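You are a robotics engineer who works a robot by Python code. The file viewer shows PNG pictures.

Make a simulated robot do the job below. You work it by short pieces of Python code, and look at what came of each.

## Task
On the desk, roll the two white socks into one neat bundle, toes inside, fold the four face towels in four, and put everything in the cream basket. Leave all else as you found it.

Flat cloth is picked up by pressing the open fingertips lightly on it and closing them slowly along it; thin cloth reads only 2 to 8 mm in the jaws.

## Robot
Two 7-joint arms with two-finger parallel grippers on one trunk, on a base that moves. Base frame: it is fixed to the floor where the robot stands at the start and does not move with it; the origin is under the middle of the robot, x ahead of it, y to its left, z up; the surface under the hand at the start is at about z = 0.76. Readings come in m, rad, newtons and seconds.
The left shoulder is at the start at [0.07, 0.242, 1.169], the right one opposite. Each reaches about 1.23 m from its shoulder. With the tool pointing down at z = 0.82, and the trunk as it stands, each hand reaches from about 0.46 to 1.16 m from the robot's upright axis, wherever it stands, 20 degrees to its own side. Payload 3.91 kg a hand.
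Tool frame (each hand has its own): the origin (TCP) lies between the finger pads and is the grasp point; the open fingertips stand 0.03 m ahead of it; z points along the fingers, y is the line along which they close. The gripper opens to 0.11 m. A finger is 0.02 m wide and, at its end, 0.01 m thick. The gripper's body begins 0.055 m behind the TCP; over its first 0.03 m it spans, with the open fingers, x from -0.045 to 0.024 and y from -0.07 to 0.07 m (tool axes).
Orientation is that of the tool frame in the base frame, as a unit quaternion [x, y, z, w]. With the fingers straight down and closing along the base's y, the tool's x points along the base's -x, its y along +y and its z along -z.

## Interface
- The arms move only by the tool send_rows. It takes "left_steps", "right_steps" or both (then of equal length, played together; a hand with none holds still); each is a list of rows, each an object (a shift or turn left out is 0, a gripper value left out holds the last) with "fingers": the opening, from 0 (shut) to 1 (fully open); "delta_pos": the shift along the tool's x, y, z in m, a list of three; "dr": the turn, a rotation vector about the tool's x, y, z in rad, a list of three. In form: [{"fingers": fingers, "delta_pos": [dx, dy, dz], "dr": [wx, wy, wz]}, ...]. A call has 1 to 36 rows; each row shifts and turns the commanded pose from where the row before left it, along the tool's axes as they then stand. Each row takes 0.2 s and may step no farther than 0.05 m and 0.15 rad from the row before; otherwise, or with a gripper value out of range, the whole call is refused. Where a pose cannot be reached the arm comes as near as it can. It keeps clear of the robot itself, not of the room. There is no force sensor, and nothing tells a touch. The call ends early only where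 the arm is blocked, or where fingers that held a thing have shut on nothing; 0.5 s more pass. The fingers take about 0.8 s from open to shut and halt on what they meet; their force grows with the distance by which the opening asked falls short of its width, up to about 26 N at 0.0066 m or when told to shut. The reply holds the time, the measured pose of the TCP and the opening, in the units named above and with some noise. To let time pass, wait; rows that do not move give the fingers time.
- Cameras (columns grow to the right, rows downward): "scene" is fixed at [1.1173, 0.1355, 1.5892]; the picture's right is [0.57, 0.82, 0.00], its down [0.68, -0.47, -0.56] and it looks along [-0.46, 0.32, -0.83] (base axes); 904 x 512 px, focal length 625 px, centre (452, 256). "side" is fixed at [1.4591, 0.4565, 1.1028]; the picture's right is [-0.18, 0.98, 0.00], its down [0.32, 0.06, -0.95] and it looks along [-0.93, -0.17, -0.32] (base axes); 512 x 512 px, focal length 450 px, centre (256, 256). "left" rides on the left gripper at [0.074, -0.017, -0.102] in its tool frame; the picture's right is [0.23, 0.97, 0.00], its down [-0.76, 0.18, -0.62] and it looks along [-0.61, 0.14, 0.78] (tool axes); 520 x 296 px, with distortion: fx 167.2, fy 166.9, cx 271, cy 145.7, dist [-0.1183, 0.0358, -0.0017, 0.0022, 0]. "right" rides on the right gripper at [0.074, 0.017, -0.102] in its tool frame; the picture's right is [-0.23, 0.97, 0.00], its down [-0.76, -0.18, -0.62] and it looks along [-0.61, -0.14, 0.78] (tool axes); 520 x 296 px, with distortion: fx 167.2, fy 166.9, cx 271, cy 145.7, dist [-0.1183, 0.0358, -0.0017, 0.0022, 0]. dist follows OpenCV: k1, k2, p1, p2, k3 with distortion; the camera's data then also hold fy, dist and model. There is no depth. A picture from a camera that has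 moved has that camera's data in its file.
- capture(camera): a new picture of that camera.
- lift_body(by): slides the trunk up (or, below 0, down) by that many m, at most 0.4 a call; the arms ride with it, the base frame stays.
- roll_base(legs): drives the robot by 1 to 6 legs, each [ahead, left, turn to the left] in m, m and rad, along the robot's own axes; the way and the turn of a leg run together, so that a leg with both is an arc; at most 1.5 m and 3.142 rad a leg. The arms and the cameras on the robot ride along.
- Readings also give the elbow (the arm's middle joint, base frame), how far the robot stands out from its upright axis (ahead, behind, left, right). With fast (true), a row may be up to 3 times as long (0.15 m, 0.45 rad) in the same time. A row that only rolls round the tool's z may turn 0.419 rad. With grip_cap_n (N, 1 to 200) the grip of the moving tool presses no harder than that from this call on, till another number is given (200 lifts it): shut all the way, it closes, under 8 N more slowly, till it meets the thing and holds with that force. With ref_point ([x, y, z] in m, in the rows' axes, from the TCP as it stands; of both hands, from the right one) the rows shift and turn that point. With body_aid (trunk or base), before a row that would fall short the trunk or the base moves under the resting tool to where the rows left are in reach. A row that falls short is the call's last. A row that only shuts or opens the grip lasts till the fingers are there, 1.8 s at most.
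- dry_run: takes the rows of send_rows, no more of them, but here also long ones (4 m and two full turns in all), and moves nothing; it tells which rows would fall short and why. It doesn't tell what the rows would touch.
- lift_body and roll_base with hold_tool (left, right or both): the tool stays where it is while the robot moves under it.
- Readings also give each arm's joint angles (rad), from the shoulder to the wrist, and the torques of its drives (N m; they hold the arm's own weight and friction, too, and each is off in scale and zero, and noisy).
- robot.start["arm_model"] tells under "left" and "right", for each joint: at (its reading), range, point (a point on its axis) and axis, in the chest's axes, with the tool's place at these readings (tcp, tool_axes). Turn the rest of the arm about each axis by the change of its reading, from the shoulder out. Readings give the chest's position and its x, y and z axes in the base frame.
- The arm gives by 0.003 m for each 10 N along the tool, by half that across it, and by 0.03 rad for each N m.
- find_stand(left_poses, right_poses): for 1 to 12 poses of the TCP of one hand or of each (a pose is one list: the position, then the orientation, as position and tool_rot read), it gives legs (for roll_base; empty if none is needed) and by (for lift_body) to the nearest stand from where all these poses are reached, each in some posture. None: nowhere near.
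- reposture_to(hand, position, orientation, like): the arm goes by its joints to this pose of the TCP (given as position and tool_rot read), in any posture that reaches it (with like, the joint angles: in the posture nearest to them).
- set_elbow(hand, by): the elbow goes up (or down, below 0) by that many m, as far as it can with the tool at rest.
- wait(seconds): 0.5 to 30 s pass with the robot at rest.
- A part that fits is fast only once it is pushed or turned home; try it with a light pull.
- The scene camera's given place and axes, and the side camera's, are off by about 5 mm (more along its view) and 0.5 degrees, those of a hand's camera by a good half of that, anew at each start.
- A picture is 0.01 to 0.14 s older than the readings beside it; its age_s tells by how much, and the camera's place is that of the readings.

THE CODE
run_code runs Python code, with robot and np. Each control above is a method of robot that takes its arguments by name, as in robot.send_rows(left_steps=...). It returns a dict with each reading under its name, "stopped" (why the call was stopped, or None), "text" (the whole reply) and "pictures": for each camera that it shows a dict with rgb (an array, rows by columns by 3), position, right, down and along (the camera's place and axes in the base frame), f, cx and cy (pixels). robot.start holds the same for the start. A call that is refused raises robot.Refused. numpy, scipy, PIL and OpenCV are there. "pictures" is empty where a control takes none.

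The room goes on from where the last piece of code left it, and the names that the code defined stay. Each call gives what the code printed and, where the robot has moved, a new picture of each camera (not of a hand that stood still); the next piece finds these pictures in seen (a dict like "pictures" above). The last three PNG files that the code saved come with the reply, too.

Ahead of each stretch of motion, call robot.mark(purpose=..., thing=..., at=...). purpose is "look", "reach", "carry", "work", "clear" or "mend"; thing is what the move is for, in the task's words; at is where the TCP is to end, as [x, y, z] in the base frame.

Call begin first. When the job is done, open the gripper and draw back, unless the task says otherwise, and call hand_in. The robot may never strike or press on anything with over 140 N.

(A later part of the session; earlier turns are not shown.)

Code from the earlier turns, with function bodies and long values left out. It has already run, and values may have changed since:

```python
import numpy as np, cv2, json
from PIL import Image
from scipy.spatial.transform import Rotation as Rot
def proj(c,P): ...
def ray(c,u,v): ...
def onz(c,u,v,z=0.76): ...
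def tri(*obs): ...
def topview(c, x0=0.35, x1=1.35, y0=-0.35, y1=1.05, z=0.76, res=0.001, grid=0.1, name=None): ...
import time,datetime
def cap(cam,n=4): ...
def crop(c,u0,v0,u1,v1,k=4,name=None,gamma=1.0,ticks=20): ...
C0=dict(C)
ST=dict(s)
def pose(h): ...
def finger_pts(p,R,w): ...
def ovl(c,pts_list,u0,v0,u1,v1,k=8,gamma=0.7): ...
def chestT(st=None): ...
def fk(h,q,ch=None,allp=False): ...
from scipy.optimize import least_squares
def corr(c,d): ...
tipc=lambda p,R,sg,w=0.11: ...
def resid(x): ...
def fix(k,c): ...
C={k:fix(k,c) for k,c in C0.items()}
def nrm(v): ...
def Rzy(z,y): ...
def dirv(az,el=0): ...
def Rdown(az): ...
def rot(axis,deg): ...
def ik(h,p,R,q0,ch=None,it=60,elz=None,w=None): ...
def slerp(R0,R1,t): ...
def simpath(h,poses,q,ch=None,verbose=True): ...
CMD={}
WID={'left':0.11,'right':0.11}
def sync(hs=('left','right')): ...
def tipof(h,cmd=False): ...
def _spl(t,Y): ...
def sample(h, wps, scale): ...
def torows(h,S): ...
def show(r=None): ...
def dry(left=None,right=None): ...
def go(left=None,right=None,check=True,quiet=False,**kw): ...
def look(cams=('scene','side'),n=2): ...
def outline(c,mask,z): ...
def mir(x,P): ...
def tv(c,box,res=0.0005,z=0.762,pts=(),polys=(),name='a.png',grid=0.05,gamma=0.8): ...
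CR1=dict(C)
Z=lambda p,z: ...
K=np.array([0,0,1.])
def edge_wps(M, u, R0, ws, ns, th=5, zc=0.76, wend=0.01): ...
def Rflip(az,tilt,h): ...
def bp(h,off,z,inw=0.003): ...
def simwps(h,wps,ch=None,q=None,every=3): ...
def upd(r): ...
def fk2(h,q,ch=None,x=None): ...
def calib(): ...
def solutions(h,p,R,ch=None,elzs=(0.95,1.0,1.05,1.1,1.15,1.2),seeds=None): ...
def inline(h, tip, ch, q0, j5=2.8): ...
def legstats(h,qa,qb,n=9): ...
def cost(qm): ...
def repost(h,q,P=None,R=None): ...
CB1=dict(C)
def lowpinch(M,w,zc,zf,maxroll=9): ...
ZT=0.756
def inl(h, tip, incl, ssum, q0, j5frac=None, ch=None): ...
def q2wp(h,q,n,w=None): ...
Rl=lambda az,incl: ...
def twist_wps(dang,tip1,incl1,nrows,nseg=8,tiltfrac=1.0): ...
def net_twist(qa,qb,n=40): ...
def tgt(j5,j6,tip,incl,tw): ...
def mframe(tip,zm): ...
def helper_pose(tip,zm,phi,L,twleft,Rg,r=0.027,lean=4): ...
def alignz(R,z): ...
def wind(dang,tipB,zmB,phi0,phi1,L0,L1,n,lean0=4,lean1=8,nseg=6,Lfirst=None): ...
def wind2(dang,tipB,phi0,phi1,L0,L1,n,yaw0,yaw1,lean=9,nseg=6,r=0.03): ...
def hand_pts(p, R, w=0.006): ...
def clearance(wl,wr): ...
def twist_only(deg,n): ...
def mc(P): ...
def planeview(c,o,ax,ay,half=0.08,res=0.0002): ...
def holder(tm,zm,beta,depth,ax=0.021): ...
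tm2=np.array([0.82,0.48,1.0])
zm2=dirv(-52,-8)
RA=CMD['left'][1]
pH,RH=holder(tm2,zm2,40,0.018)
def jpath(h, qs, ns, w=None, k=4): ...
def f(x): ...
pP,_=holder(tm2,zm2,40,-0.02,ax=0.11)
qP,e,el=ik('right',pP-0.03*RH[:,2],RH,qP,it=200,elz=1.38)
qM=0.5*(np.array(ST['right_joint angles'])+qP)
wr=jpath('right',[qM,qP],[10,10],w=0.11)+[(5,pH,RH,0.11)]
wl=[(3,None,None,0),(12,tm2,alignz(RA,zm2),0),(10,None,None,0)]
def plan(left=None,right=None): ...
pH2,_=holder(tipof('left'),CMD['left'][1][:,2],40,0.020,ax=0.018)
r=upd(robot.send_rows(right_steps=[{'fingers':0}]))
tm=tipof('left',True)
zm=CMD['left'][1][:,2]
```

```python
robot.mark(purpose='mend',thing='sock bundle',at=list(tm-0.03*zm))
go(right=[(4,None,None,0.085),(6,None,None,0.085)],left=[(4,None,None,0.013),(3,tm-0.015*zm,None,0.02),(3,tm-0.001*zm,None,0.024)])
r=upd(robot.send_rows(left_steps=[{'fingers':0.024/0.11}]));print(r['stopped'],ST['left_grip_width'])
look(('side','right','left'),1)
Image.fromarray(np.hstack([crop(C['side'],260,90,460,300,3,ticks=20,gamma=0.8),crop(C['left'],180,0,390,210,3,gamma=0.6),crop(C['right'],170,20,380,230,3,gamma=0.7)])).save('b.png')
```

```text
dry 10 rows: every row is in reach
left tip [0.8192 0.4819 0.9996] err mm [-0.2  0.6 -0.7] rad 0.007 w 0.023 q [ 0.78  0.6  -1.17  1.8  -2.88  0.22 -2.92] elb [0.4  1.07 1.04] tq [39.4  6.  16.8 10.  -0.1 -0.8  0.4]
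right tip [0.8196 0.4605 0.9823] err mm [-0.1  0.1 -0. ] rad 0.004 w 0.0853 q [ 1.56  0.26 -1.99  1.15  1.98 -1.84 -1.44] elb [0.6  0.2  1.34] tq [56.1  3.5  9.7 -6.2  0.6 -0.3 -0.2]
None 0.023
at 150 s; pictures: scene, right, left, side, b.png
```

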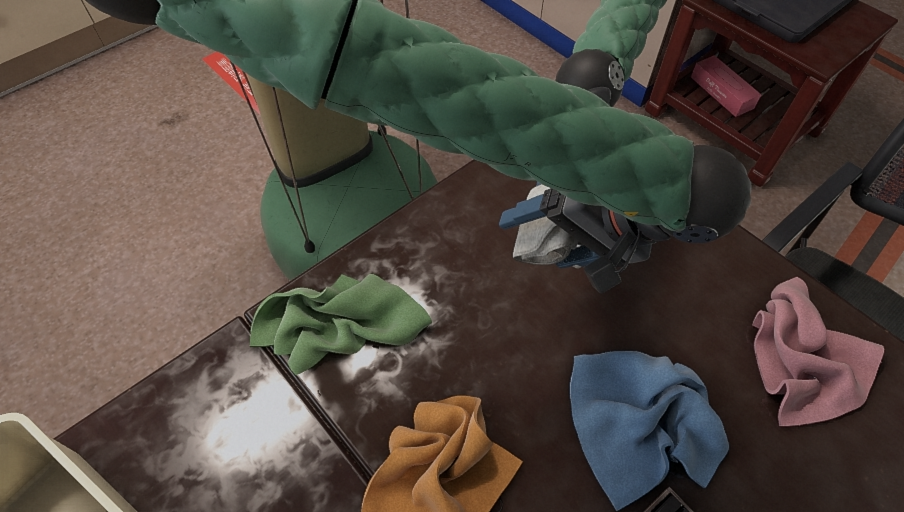

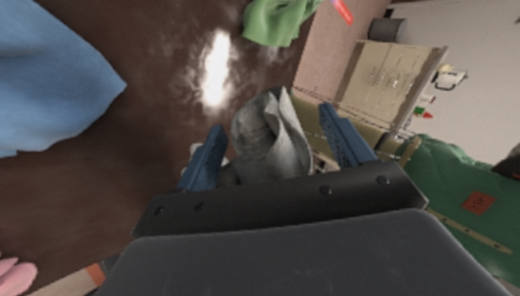

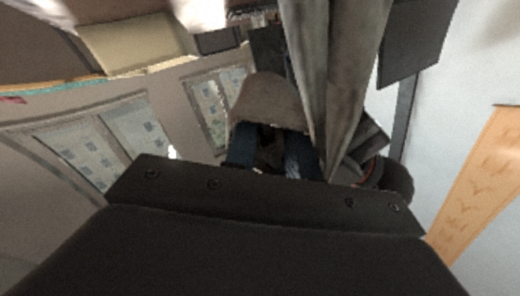

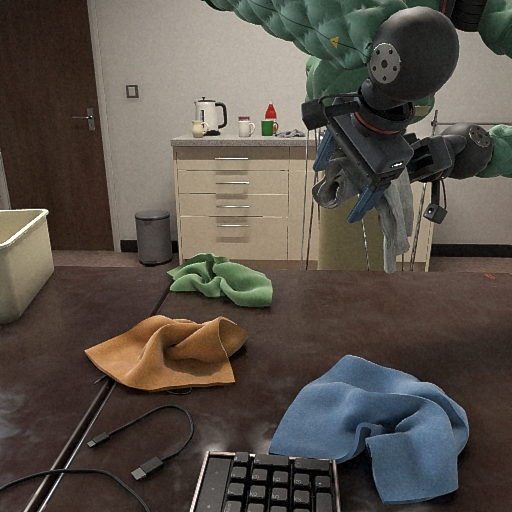

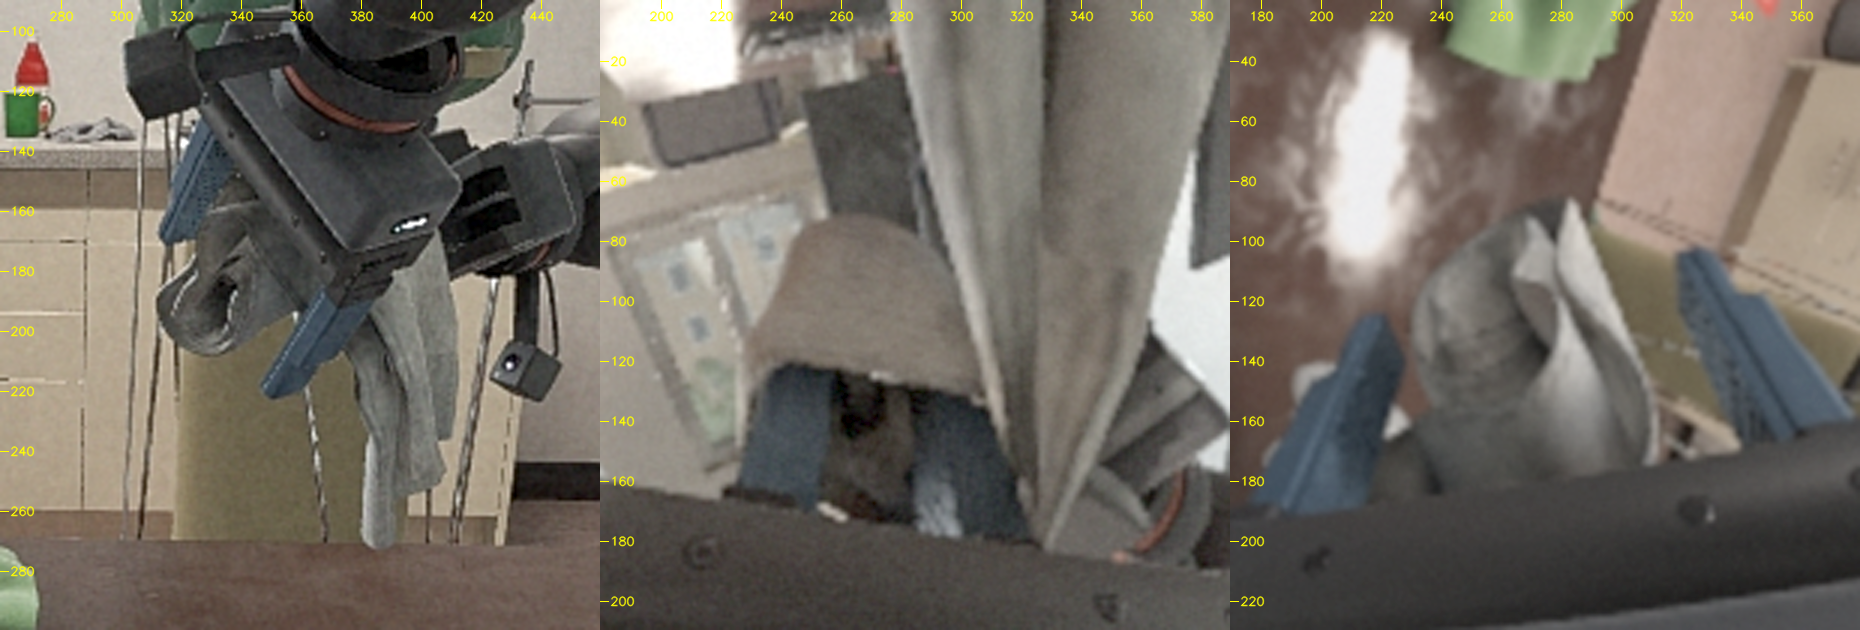

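```python
r=upd(robot.send_rows(left_steps=[{'fingers':0.0122/0.11}]));WID['left']=0.0122;print(r['stopped'],ST['left_grip_width'])
r=upd(robot.send_rows(right_steps=[{'fingers':0.5},{'fingers':0.3},{'fingers':0}],grip_cap_n=200));WID['right']=0;print(r['stopped'],ST['right_grip_width'])
RA=CMD['left'][1]
go(left=[(5,tm-0.018*zm,RA@Rot.from_rotvec([0,0,np.radians(-18)]).as_matrix(),None)])
look(('side','right','left'),1)
Image.fromarray(np.hstack([crop(C['side'],260,90,460,300,3,ticks=20,gamma=0.8),crop(C['left'],180,0,390,210,3,gamma=0.6),crop(C['right'],170,20,380,230,3,gamma=0.7)])).save('b.png')
```

```text
None 0.0098
None 0.0129
dry 5 rows: every row is in reach
left tip [0.809  0.4946 1.0027] err mm [-0.4 -0.1 -0.1] rad 0.006 w 0.0125 q [ 0.71  0.61 -1.1   1.84 -2.75  0.25 -2.77] elb [0.38 1.08 1.02] tq [37.6  7.9 15.5  9.6 -0.2 -0.6  0.6]
right tip [0.8196 0.4602 0.9821] err mm [ 0.1 -0.3 -0.3] rad 0.005 w 0.012 q [ 1.56  0.27 -1.99  1.14  1.98 -1.85 -1.44] elb [0.6  0.2  1.34] tq [57.3  2.6  9.6 -6.   0.5 -0.3 -0.2]
at 161 s; pictures: scene, right, left, side, b.png
```

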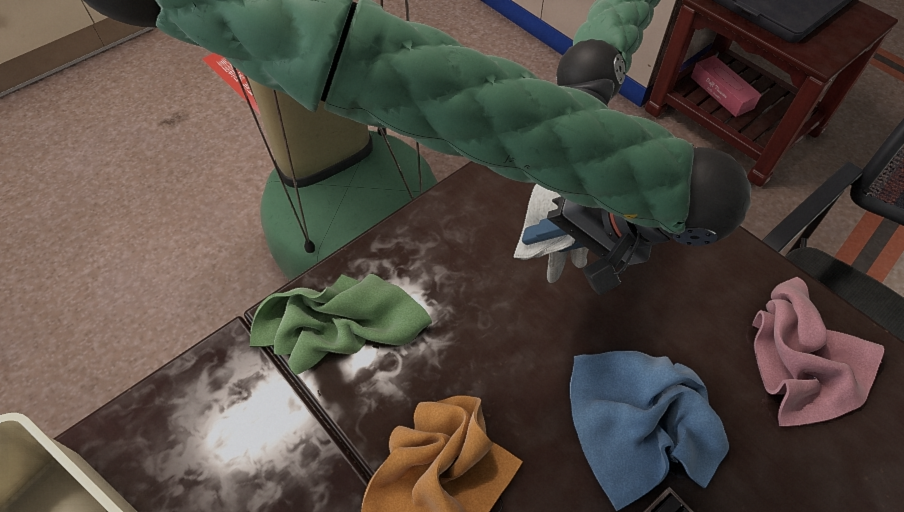

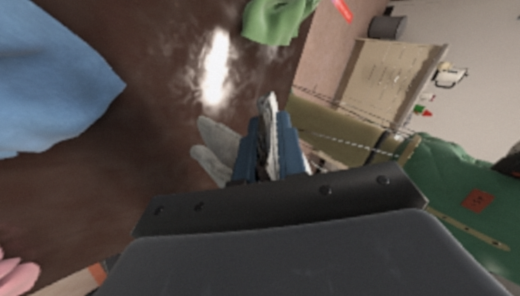

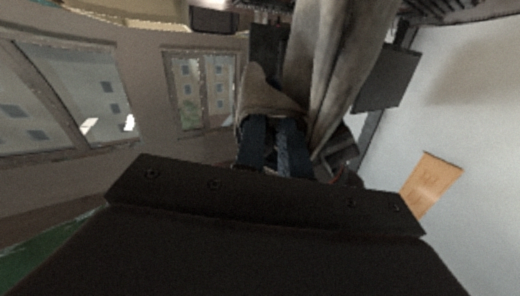

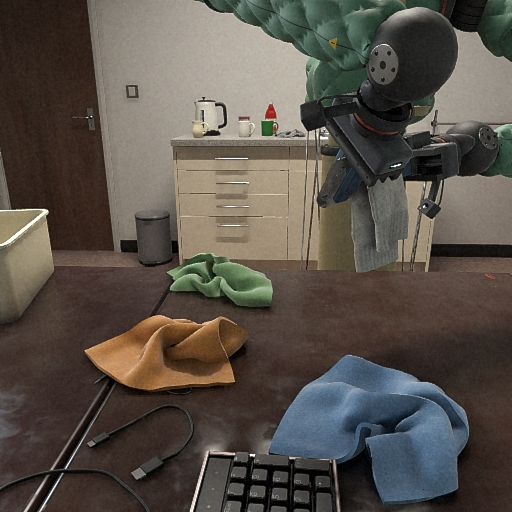

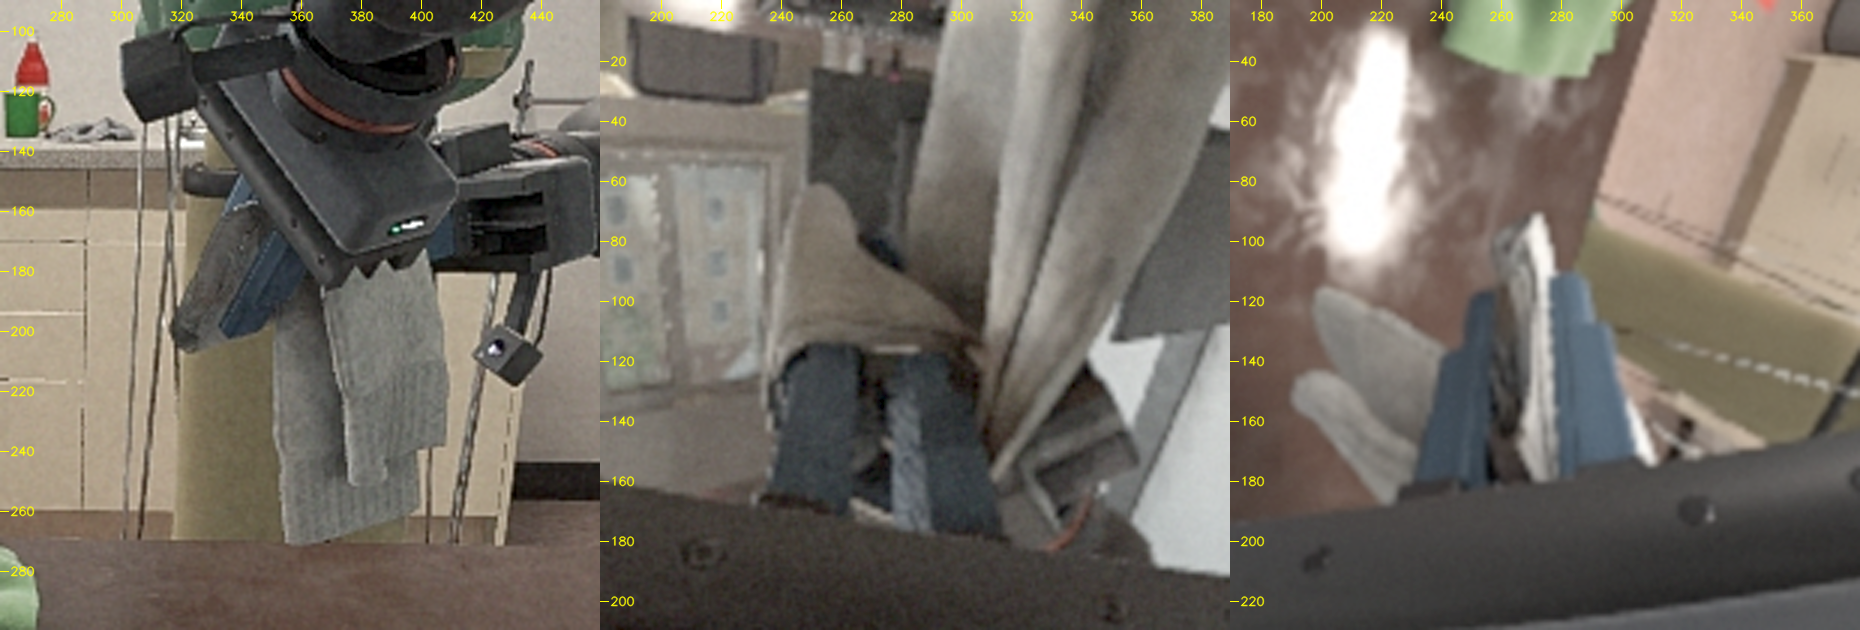

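```python
robot.mark(purpose='clear',thing='sock bundle',at=list(tm-0.18*zm))
go(left=[(6,tm-0.075*zm,RA@Rot.from_rotvec([0,0,np.radians(-28)]).as_matrix(),None),(4,tm-0.15*zm+[0,0,0.01],None,None)])
look(('side','right','left','scene'),1)
Image.fromarray(np.hstack([crop(C['side'],260,90,460,300,4,ticks=20,gamma=0.8),crop(C['left'],170,0,390,210,4,gamma=0.6)])).save('b.png')
```

```text
dry 10 rows: every row is in reach
left tip [0.7288 0.5982 1.0307] err mm [-0.1  0.6 -1. ] rad 0.006 w 0.0125 q [ 0.59  0.84 -1.    2.07 -2.66  0.23 -2.66] elb [0.29 1.18 1.06] tq [29.  15.1 14.2  8.6 -0.2 -1.   0.5]
right tip [0.82   0.46   0.9819] err mm [ 0.5 -0.6 -0.5] rad 0.008 w 0.012 q [ 1.56  0.27 -1.99  1.14  1.98 -1.85 -1.44] elb [0.6  0.2  1.34] tq [55.8  2.7  9.4 -6.1  0.6 -0.4 -0.2]
at 163 s; pictures: scene, left, side, b.png
```

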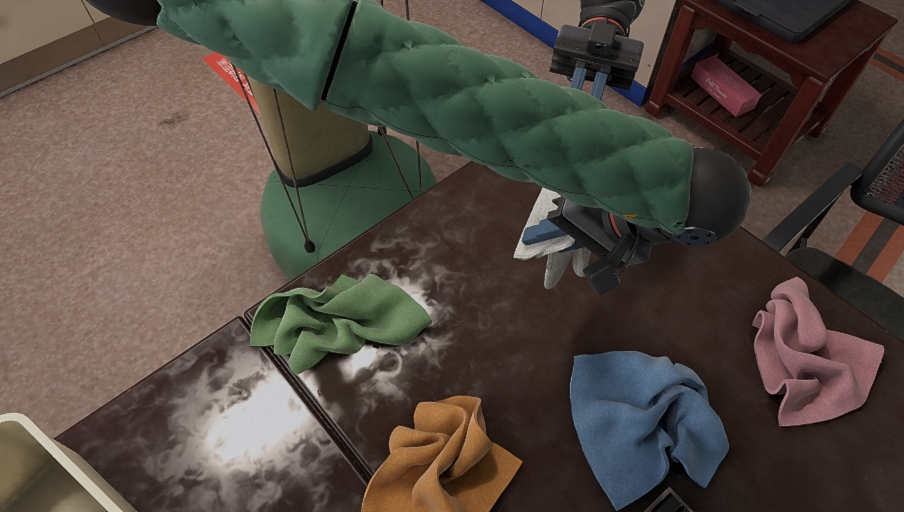

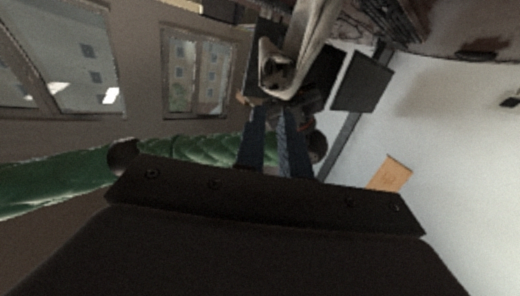

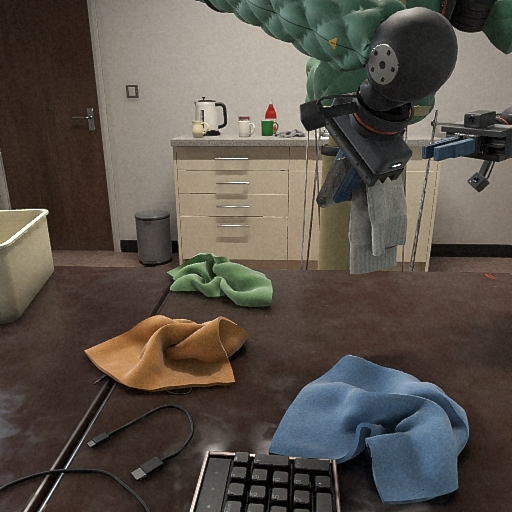

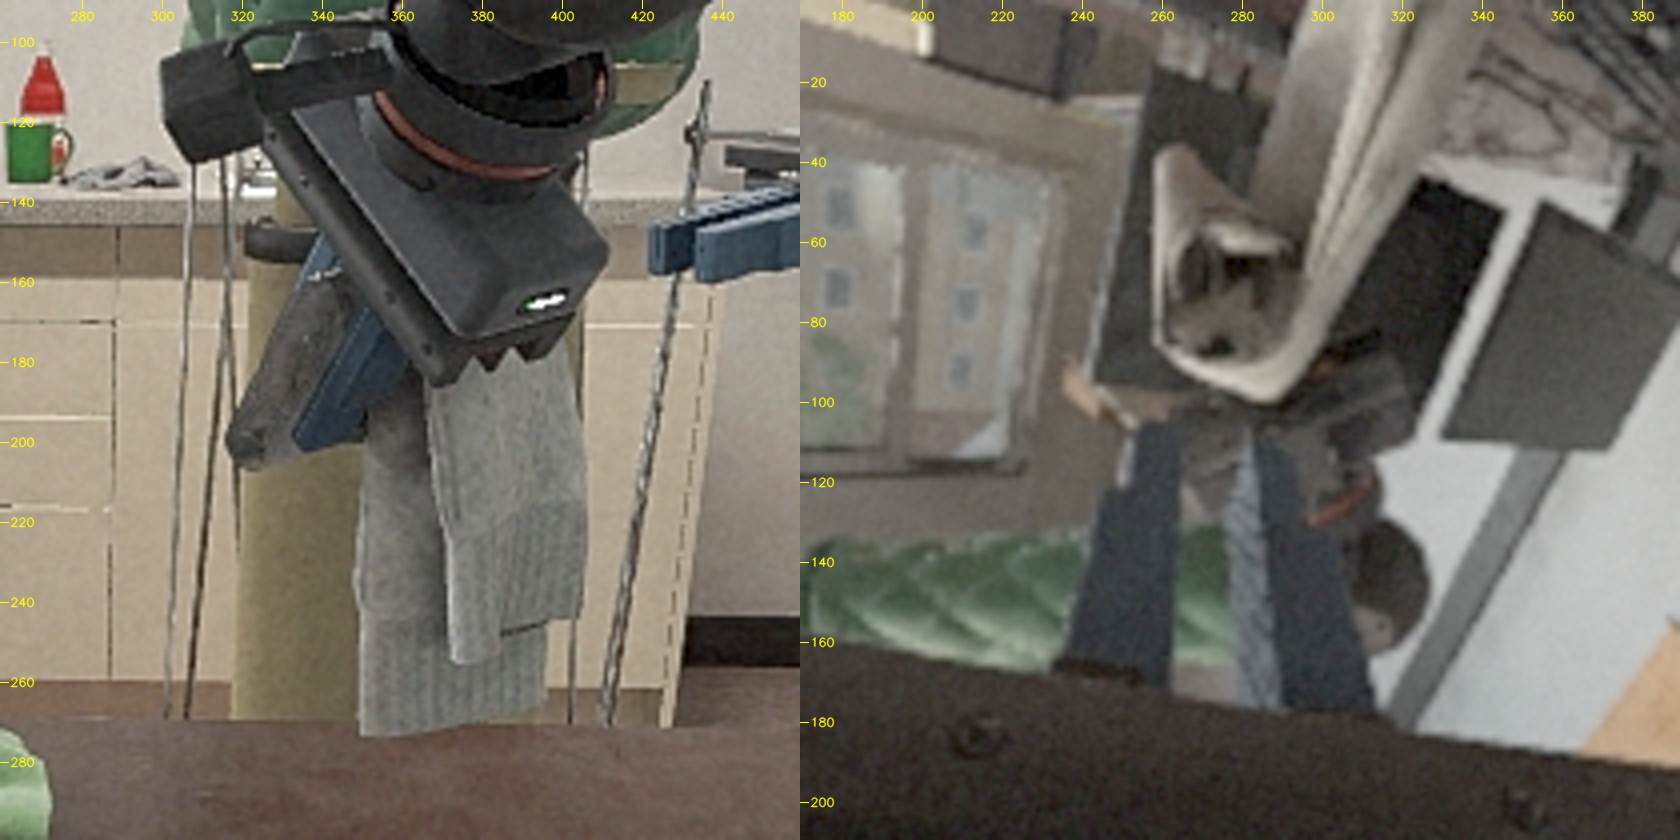

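```python
a=crop(CR1['scene'],0,390,160,512,6,ticks=10,gamma=0.8);b=crop(C['side'],0,195,110,335,6,ticks=10,gamma=0.8)
a=np.vstack([a,np.zeros((b.shape[0]-a.shape[0],a.shape[1],3),np.uint8)])
Image.fromarray(np.hstack([a,b])).save('a.png')
crop(CB1['left'],320,0,480,100,8,'b.png',ticks=10)
```

```text
at 163 s; pictures: a.png, b.png
```

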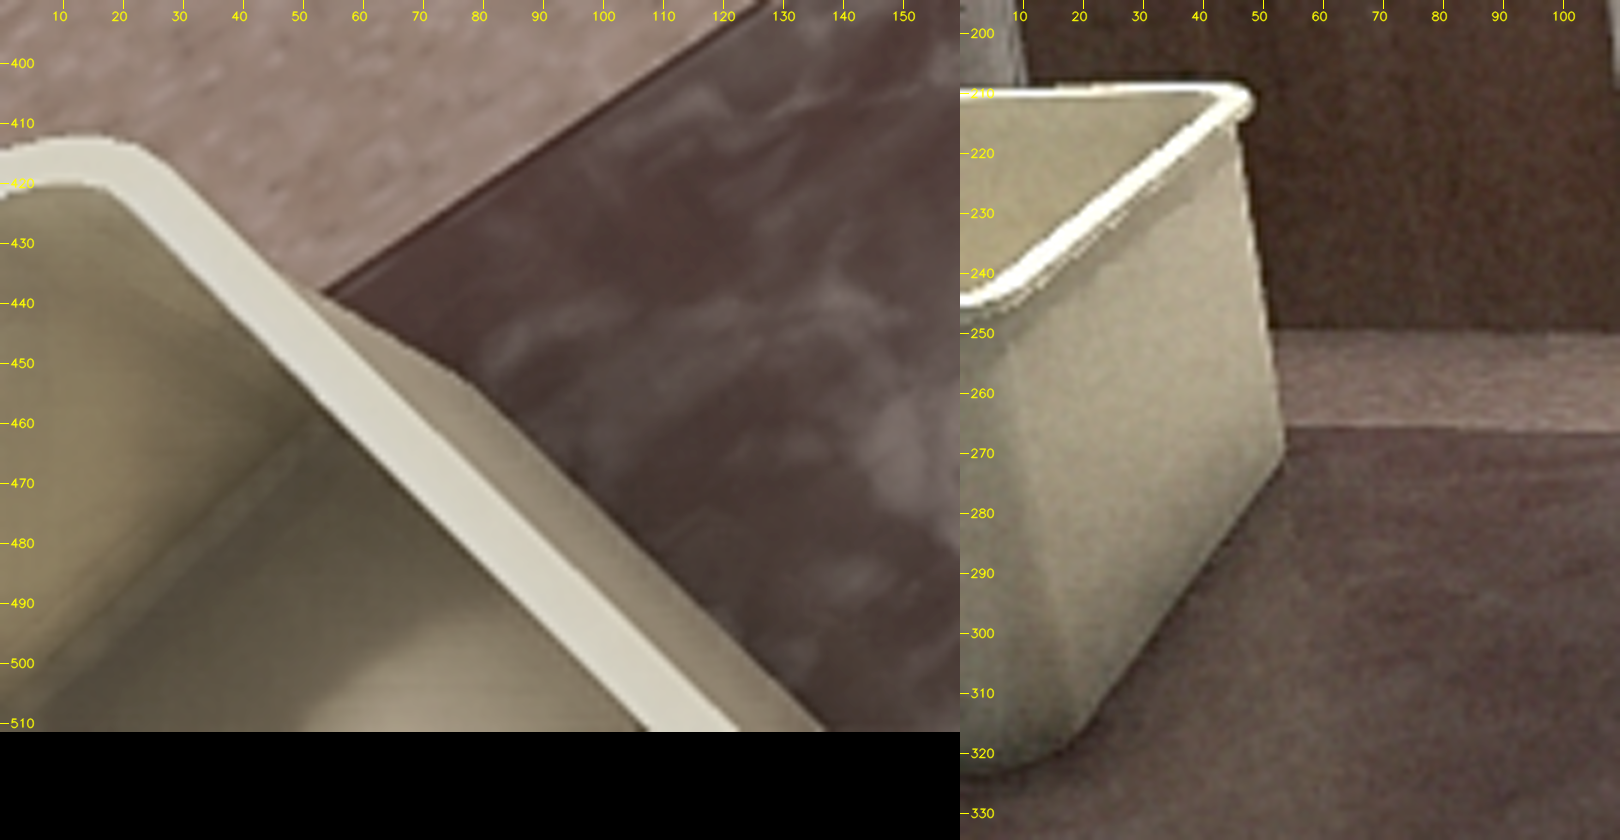

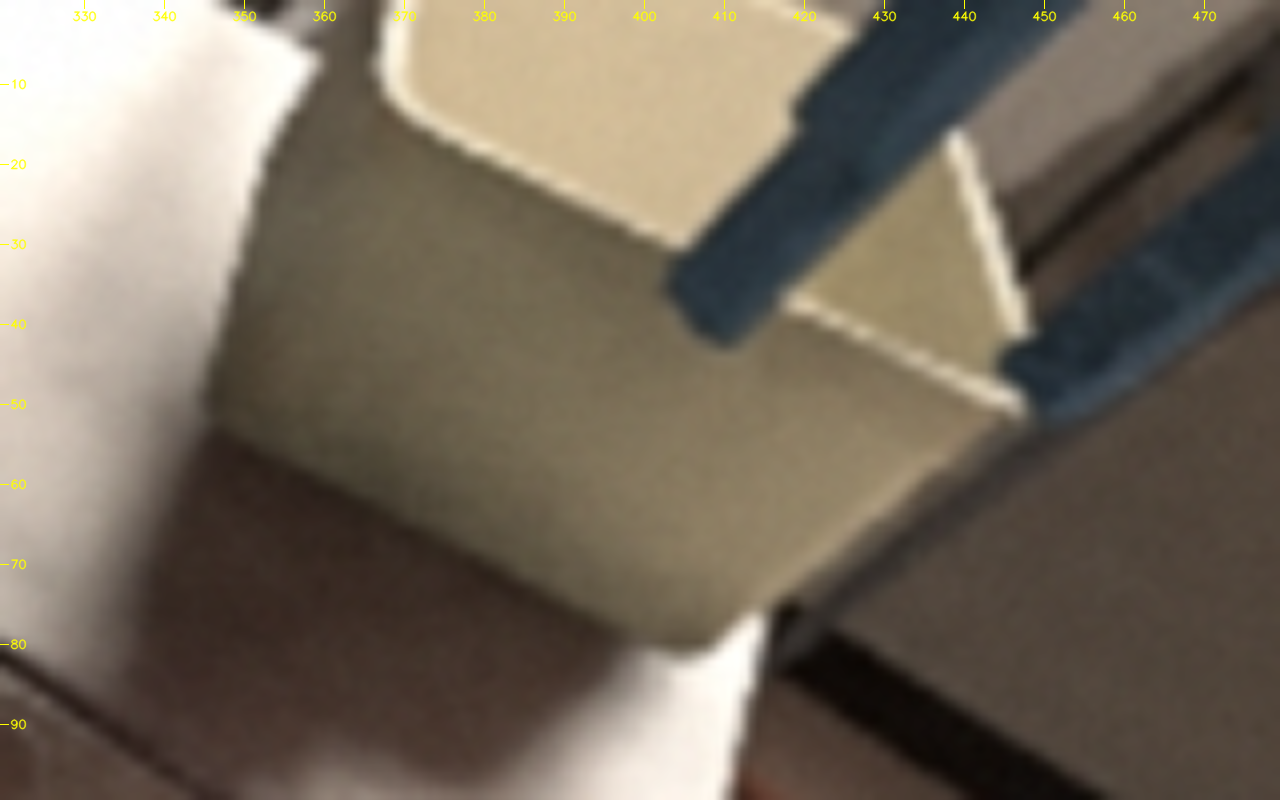

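```python
print('rim near',tri((CR1['scene'],17,416),(C['side'],45,210),(CB1['left'],449,50)))
print('rim far',tri((C0['right'],187,146),(C['side'],3,244),(CB1['left'],370,12)))
print('foot',onz(CR1['scene'],78,453,ZT),onz(C['side'],53,270,ZT),onz(C['side'],15,321,ZT),onz(C0['right'],221,100,ZT),onz(CB1['left'],346,52,ZT),onz(CB1['left'],405,81,ZT))
for uv in((187,146),(85,229),(5,0),(0,218),(130,173)): print(uv,onz(C0['right'],*uv,0.90),onz(C0['right'],*uv,0.76))
```

```text
rim near (array([ 0.63212715, -0.13362333,  0.89843793]), array([0.0042, 0.0055, 0.0091]))
rim far (array([ 0.86552505, -0.05534449,  0.89739821]), array([0.0087, 0.005 , 0.011 ]))
foot [ 0.63585371 -0.1323256   0.756     ] [ 0.62508869 -0.14357973  0.756     ] [ 0.85987455 -0.06123185  0.756     ] [ 0.87014285 -0.06518035  0.756     ] [ 0.87525897 -0.08746482  0.756     ] [ 0.63271099 -0.18359431  0.756     ]
(187, 146) [ 0.85464794 -0.05441253  0.9       ] [ 0.94199217 -0.17101284  0.76      ]
(85, 229) [ 0.98090664 -0.34415415  0.9       ] [ 1.22303386 -0.81595434  0.76      ]
(5, 0) [ 0.74653916 -0.09348724  0.9       ] [ 0.70135075 -0.25798998  0.76      ]
(0, 218) [ 0.91354559 -0.38935215  0.9       ] [ 1.07309361 -0.91656143  0.76      ]
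(130, 173) [ 0.87398314 -0.14206163  0.9       ] [ 0.98503077 -0.36611266  0.76      ]
at 163 s; pictures: none, as the robot has not moved
```

```python
sync()
sh=dirv(38);xa=dirv(-52)
def leanR(deg,az=38):
    s_=dirv(az);z=-np.cos(np.radians(deg))*K+np.sin(np.radians(deg))*s_;x=dirv(az-90);return np.c_[x,np.cross(z,x),z]
RLd=Rdown(0);pL=np.array([0.70,0.98,1.0])
qL,e,el=ik('left',pL-0.03*RLd[:,2],RLd,[0.6,1.1,-1.0,2.0,-1.85,1.4,-2.4],it=200,elz=1.2);print(np.round(qL,2),e,el)
qm_=0.5*(np.array(ST['left_joint angles'])+qL)
wl=jpath('left',[qL],[14],w=0.06)
END=np.array([0.655,0.690,0.778])
hov=END-0.05*sh+[0,0,0.115]
wr=[(5,[0.80,0.47,0.98],leanR(-20),0),(11,hov,leanR(50),0)]
print(clearance(wl+[(2,None,None,None)],wr));simwps('left',wl,every=4);simwps('right',wr+[(5,END,None,0)],every=4);dry(wl,wr)
```

```text
[ 2.02  0.92 -2.57  2.13 -2.15  0.92 -3.  ] 0.23092171887489246 [0.40057412 1.21593893 1.47862021]
[0.123 0.117 0.115 0.114 0.117 0.125 0.131 0.129 0.127 0.133 0.144 0.161
 0.198 0.222 0.215 0.211]
left 3 [0.69 0.59 1.  ] [ 0.94  0.86 -1.38  2.08 -2.47  0.45 -2.83] err 0.000 elb [0.39 1.18 1.14]
left 7 [0.68 0.66 0.97] [ 1.21  0.91 -1.66  2.1  -2.32  0.72 -3.  ] err 0.000 elb [0.41 1.2  1.23]
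left 11 [0.68 0.82 0.97] [ 1.75  0.95 -2.26  2.12 -2.22  0.87 -3.  ] err 0.000 elb [0.42 1.22 1.4 ]
left 13 [0.67 0.91 0.99] [ 2.02  0.92 -2.57  2.13 -2.15  0.92 -3.  ] err 0.000 elb [0.4  1.22 1.48]
right 3 [0.82 0.47 1.01] [ 1.61  0.37 -1.97  1.39  1.84 -1.59 -1.27] err 0.000 elb [0.6  0.15 1.36]
right 7 [0.76 0.5  1.  ] [ 1.63  0.52 -1.96  1.76  1.53 -1.19 -0.98] err 0.000 elb [0.57 0.07 1.37]
right 11 [0.65 0.58 0.96] [ 1.48  0.57 -1.97  2.11  0.66 -0.95 -0.34] err 0.000 elb [0.55 0.05 1.3 ]
right 15 [0.6  0.65 0.91] [ 1.23  0.51 -1.93  2.12  0.1  -1.04 -0.1 ] err 0.000 elb [0.54 0.08 1.18]
right 19 [0.63 0.67 0.81] [ 1.13  0.43 -1.95  1.9   0.01 -0.93 -0.07] err 0.000 elb [0.53 0.12 1.13]
right 20 [0.64 0.68 0.8 ] [ 1.11  0.41 -1.95  1.86 -0.01 -0.9  -0.06] err 0.000 elb [0.53 0.13 1.12]
dry 17 rows: every row is in reach
at 163 s; pictures: scene, side
```

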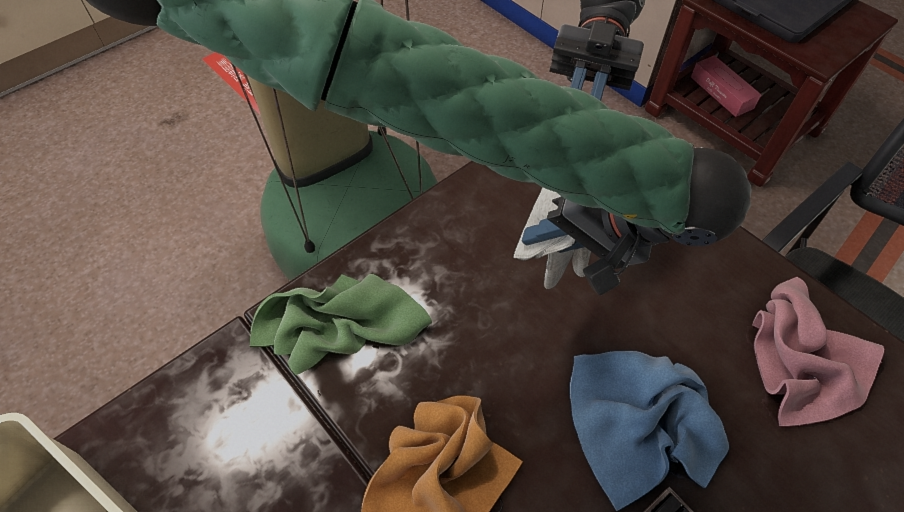

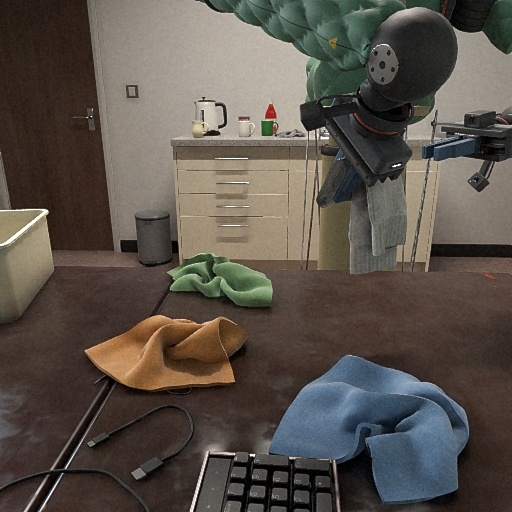

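```python
RLd=Rdown(80);pL=np.array([0.70,0.98,1.0])
qL,e,el=ik('left',pL-0.03*RLd[:,2],RLd,[0.6,1.1,-1.0,2.0,-1.85,1.4,-1.6],it=200,elz=1.22);print(np.round(qL,2),e,el)
qm_=0.5*(np.array(ST['left_joint angles'])+qL)
def fitmid(h,qM,pm):
    qM=np.array(qM,float)
    def f(x):
        P,Rt,_,_=fk2(h,np.r_[x,qM[4:]]);return np.r_[P+0.03*Rt[:,2]-pm,0.02*(x-qM[:4])]
    qM[:4]=least_squares(f,qM[:4]).x;return qM
qm_=fitmid('left',qm_,np.array([0.70,0.83,1.02]))
wl=jpath('left',[qm_,qL],[7,7],w=0.06)
wr=[(6,[0.80,0.46,0.98],leanR(-15),0),(11,hov,leanR(50),0)]
print(clearance(wl+[(3,None,None,None)],wr));simwps('left',wl,every=4)
robot.mark(purpose='work',thing='sock bundle',at=list(END-0.03*leanR(50)[:,2]))
if e<0.002:
    go(left=wl,right=wr)
    look(('side','right','left','scene'),1)
    Image.fromarray(np.hstack([crop(C['side'],370,150,512,300,5,ticks=20,gamma=0.8),crop(C['scene'],470,60,640,210,5,gamma=0.8)])).save('b.png')
```

```text
[ 0.93  1.13 -1.04  1.91 -1.84  1.59 -2.62] 1.1881654637845117e-08 [0.29328875 1.27231151 1.21999977]
[0.155 0.186 0.214 0.242 0.268 0.289 0.299 0.3   0.301 0.301 0.294 0.289
 0.296 0.3   0.294 0.291 0.292]
left 3 [0.7  0.77 1.04] [ 0.73  1.12 -1.06  2.19 -2.44  0.6  -2.61] err 0.000 elb [0.27 1.27 1.17]
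left 7 [0.68 0.85 1.04] [ 0.85  1.2  -1.09  2.2  -2.19  0.98 -2.61] err 0.000 elb [0.26 1.29 1.22]
left 11 [0.69 0.94 1.03] [ 0.95  1.18 -1.11  2.04 -1.94  1.36 -2.61] err 0.000 elb [0.28 1.28 1.23]
left 13 [0.7  0.98 1.03] [ 1.    1.15 -1.13  1.91 -1.82  1.56 -2.61] err 0.000 elb [0.3  1.28 1.24]
dry 18 rows: every row is in reach
left tip [0.6993 0.9793 0.9999] err mm [-0.8 -0.6 -0.1] rad 0.005 w 0.0587 q [ 1.    1.15 -1.13  1.91 -1.82  1.56 -2.61] elb [0.28 1.27 1.24] tq [33.7 17.2 17.2  4.2  0.  -0.1  0.5]
right tip [0.6153 0.6592 0.8914] err mm [-0.3 -0.1 -1.6] rad 0.007 w 0.0116 q [ 1.2   0.52 -1.89  2.13  0.11 -1.04 -0.15] elb [0.52 0.07 1.17] tq [37.7  6.1  8.1  7.5 -0.9  0.3 -0.1]
at 169 s; pictures: scene, right, left, side, b.png
```

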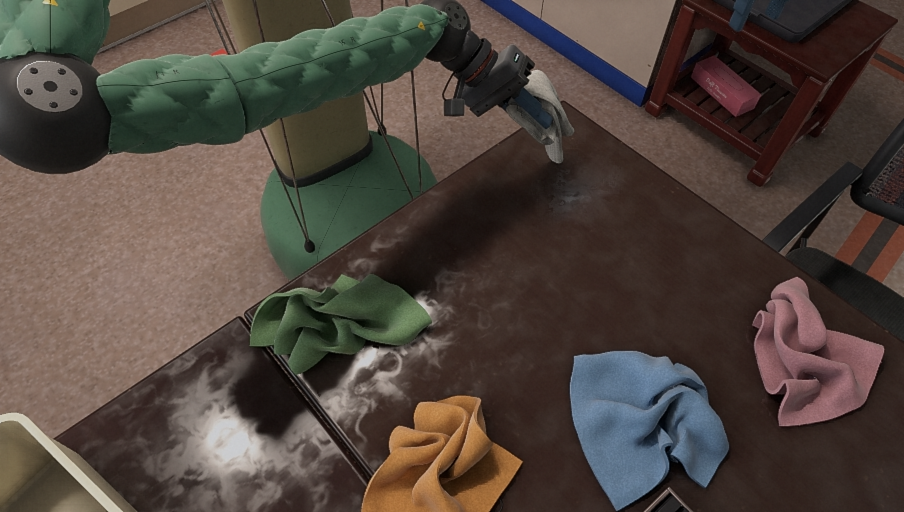

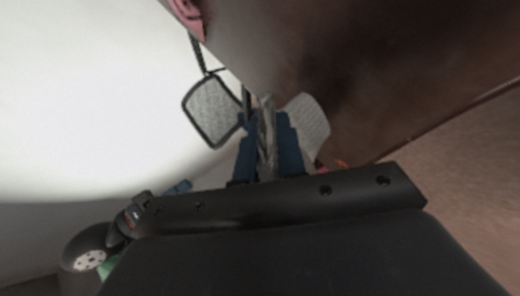

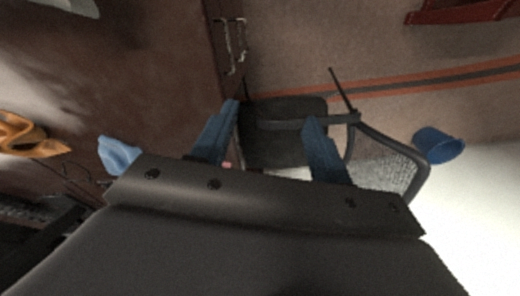

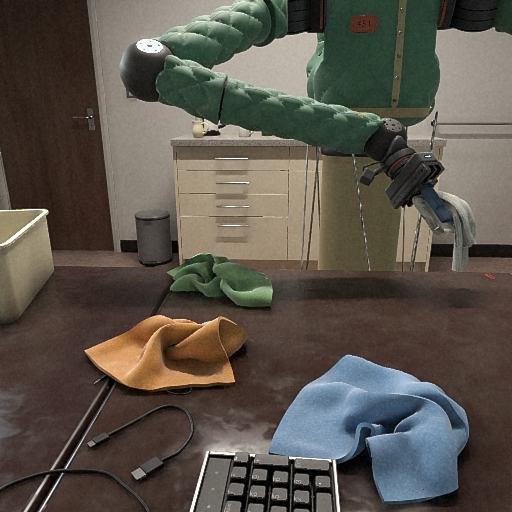

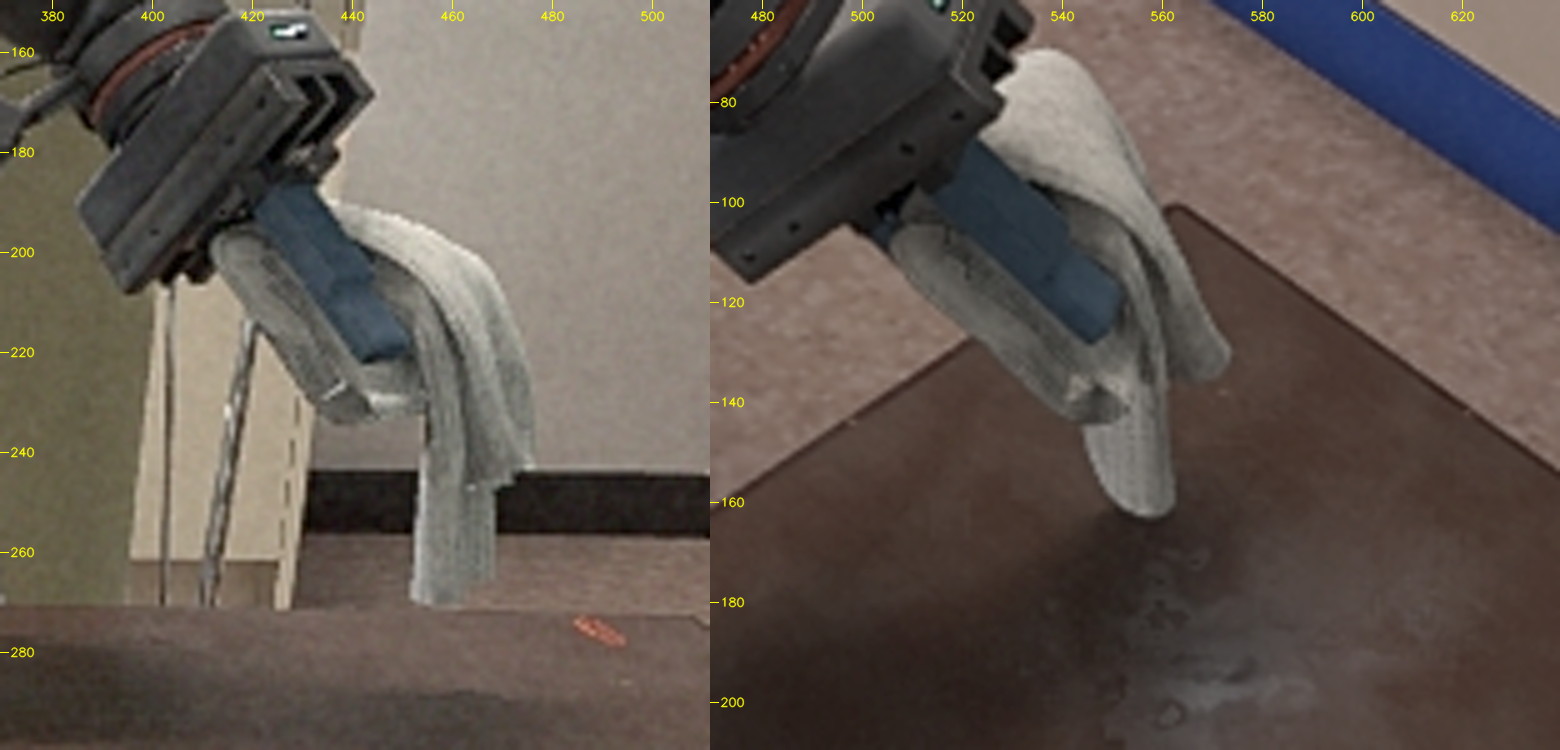

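```python
tr=tipof('right')
for n,a,b in(('B',(457,270),(556,162)),('A',(472,244),(568,134)),('flat',(440,233),(547,143))):
    P,res=tri((C['side'],*a),(C['scene'],*b));d=P-tr;print(n,np.round(P,3),np.round([d@sh,d@xa,d[2]],3),res)
p0=tipof('right',True)
END=Z(p0+0.075*sh,0.781)
go(right=[(3,Z(p0+0.002*sh,0.845),None,0),(4,Z(p0+0.035*sh,0.805),leanR(52),0),(4,END,leanR(54),0)])
look(('side','right','scene'),1)
Image.fromarray(np.hstack([crop(C['side'],390,200,512,330,6,ticks=20,gamma=0.8),crop(C['scene'],490,100,630,230,6,gamma=0.8)])).save('b.png')
```

```text
B [0.626 0.688 0.806] [ 0.026 -0.016 -0.085] [0.0024 0.0024]
A [0.621 0.709 0.857] [ 0.035 -0.035 -0.035] [0.0025 0.0025]
flat [0.633 0.649 0.879] [ 0.008  0.019 -0.013] [0.0008 0.0008]
dry 11 rows: every row is in reach
left tip [0.6992 0.9793 1.    ] err mm [-0.9 -0.6 -0. ] rad 0.005 w 0.0587 q [ 1.    1.15 -1.13  1.91 -1.81  1.56 -2.61] elb [0.28 1.27 1.24] tq [30.9 16.4 18.2  3.2 -0.1 -0.1  0.3]
right tip [0.6744 0.7053 0.7795] err mm [-0.3 -0.1 -1.5] rad 0.004 w 0.0116 q [ 1.06  0.41 -1.88  1.82 -0.08 -0.87 -0.08] elb [0.51 0.13 1.1 ] tq [39.4  4.6  9.1  7.8 -0.4  0.3  0. ]
at 173 s; pictures: scene, right, side, b.png
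```

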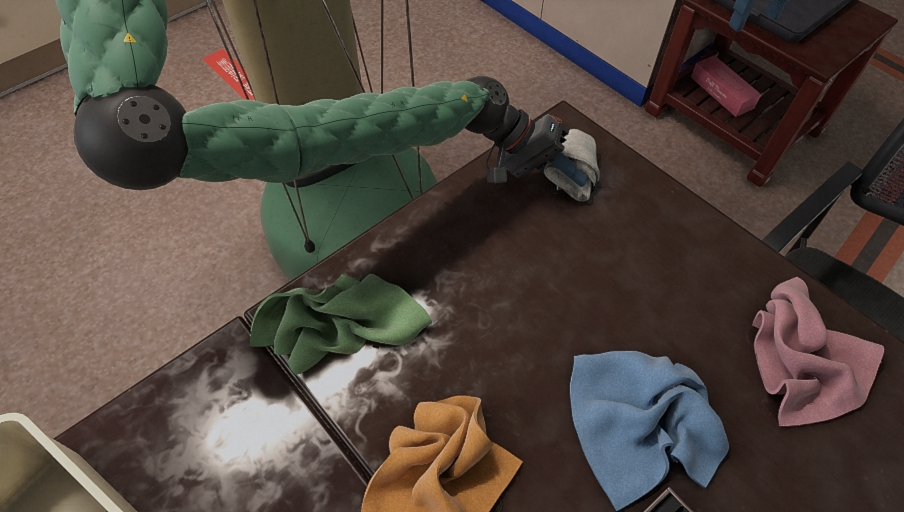

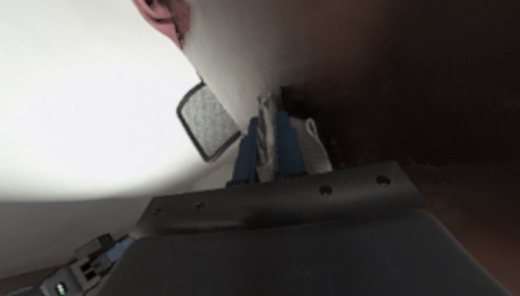

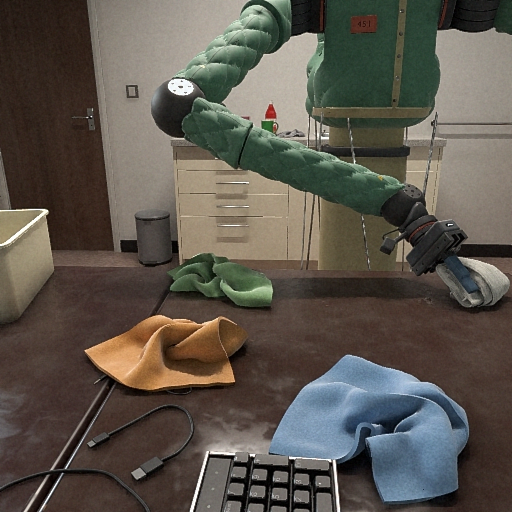

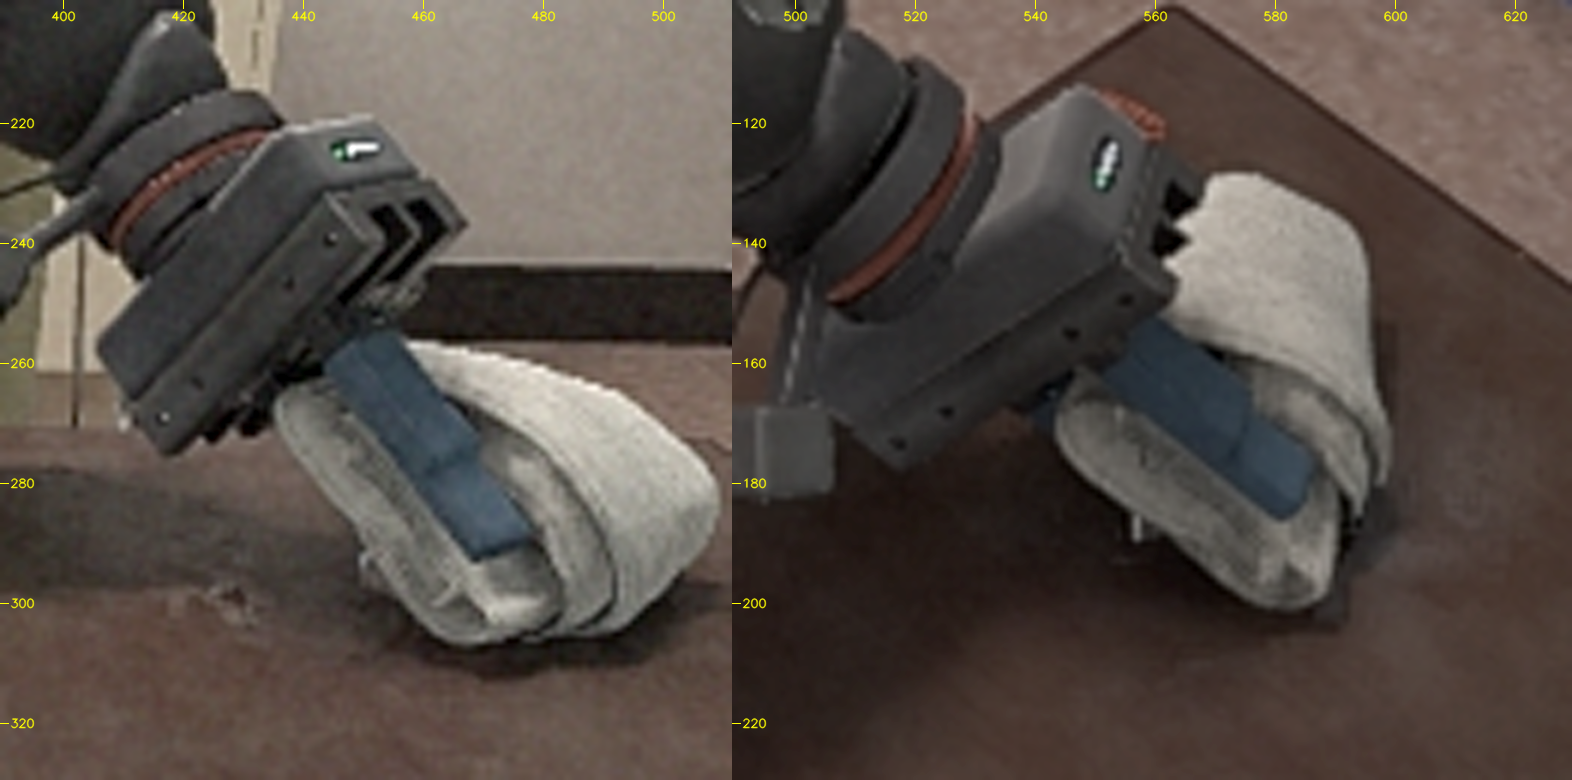

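```python
p0=tipof('right',True);R=CMD['right'][1];upc=R[:,1]*np.sign(R[2,1])
p1=p0+0.013*upc;p2=p1+0.05*xa-0.012*R[:,2];p3=p2+0.03*xa-0.03*sh+[0,0,0.06]
robot.mark(purpose='clear',thing='sock bundle',at=list(p3))
go(right=[(2,p0,None,0.012),(3,p1,None,0.042),(5,p2,None,0.045),(4,p3,leanR(40),0.06)])
time.sleep(1.5)
look(('side','right','scene'),2)
Image.fromarray(np.hstack([crop(C['side'],390,220,512,330,7,ticks=20,gamma=0.8),crop(C['scene'],500,110,630,220,7,gamma=0.8)])).save('b.png')
```

```text
dry 14 rows: every row is in reach
left tip [0.6992 0.9792 1.    ] err mm [-0.9 -0.7 -0. ] rad 0.005 w 0.0587 q [ 1.    1.15 -1.13  1.91 -1.82  1.56 -2.61] elb [0.28 1.27 1.24] tq [31.6 17.7 18.3  2.7  0.1 -0.   0.4]
right tip [0.6985 0.6221 0.8585] err mm [-0.3 -0.5 -0.2] rad 0.006 w 0.0603 q [ 1.35  0.51 -1.98  1.95  0.41 -0.86 -0.24] elb [0.55 0.08 1.24] tq [42.3  3.3 10.3  4.1 -0.2  0.3 -0.1]
at 178 s; pictures: scene, right, side, b.png
```

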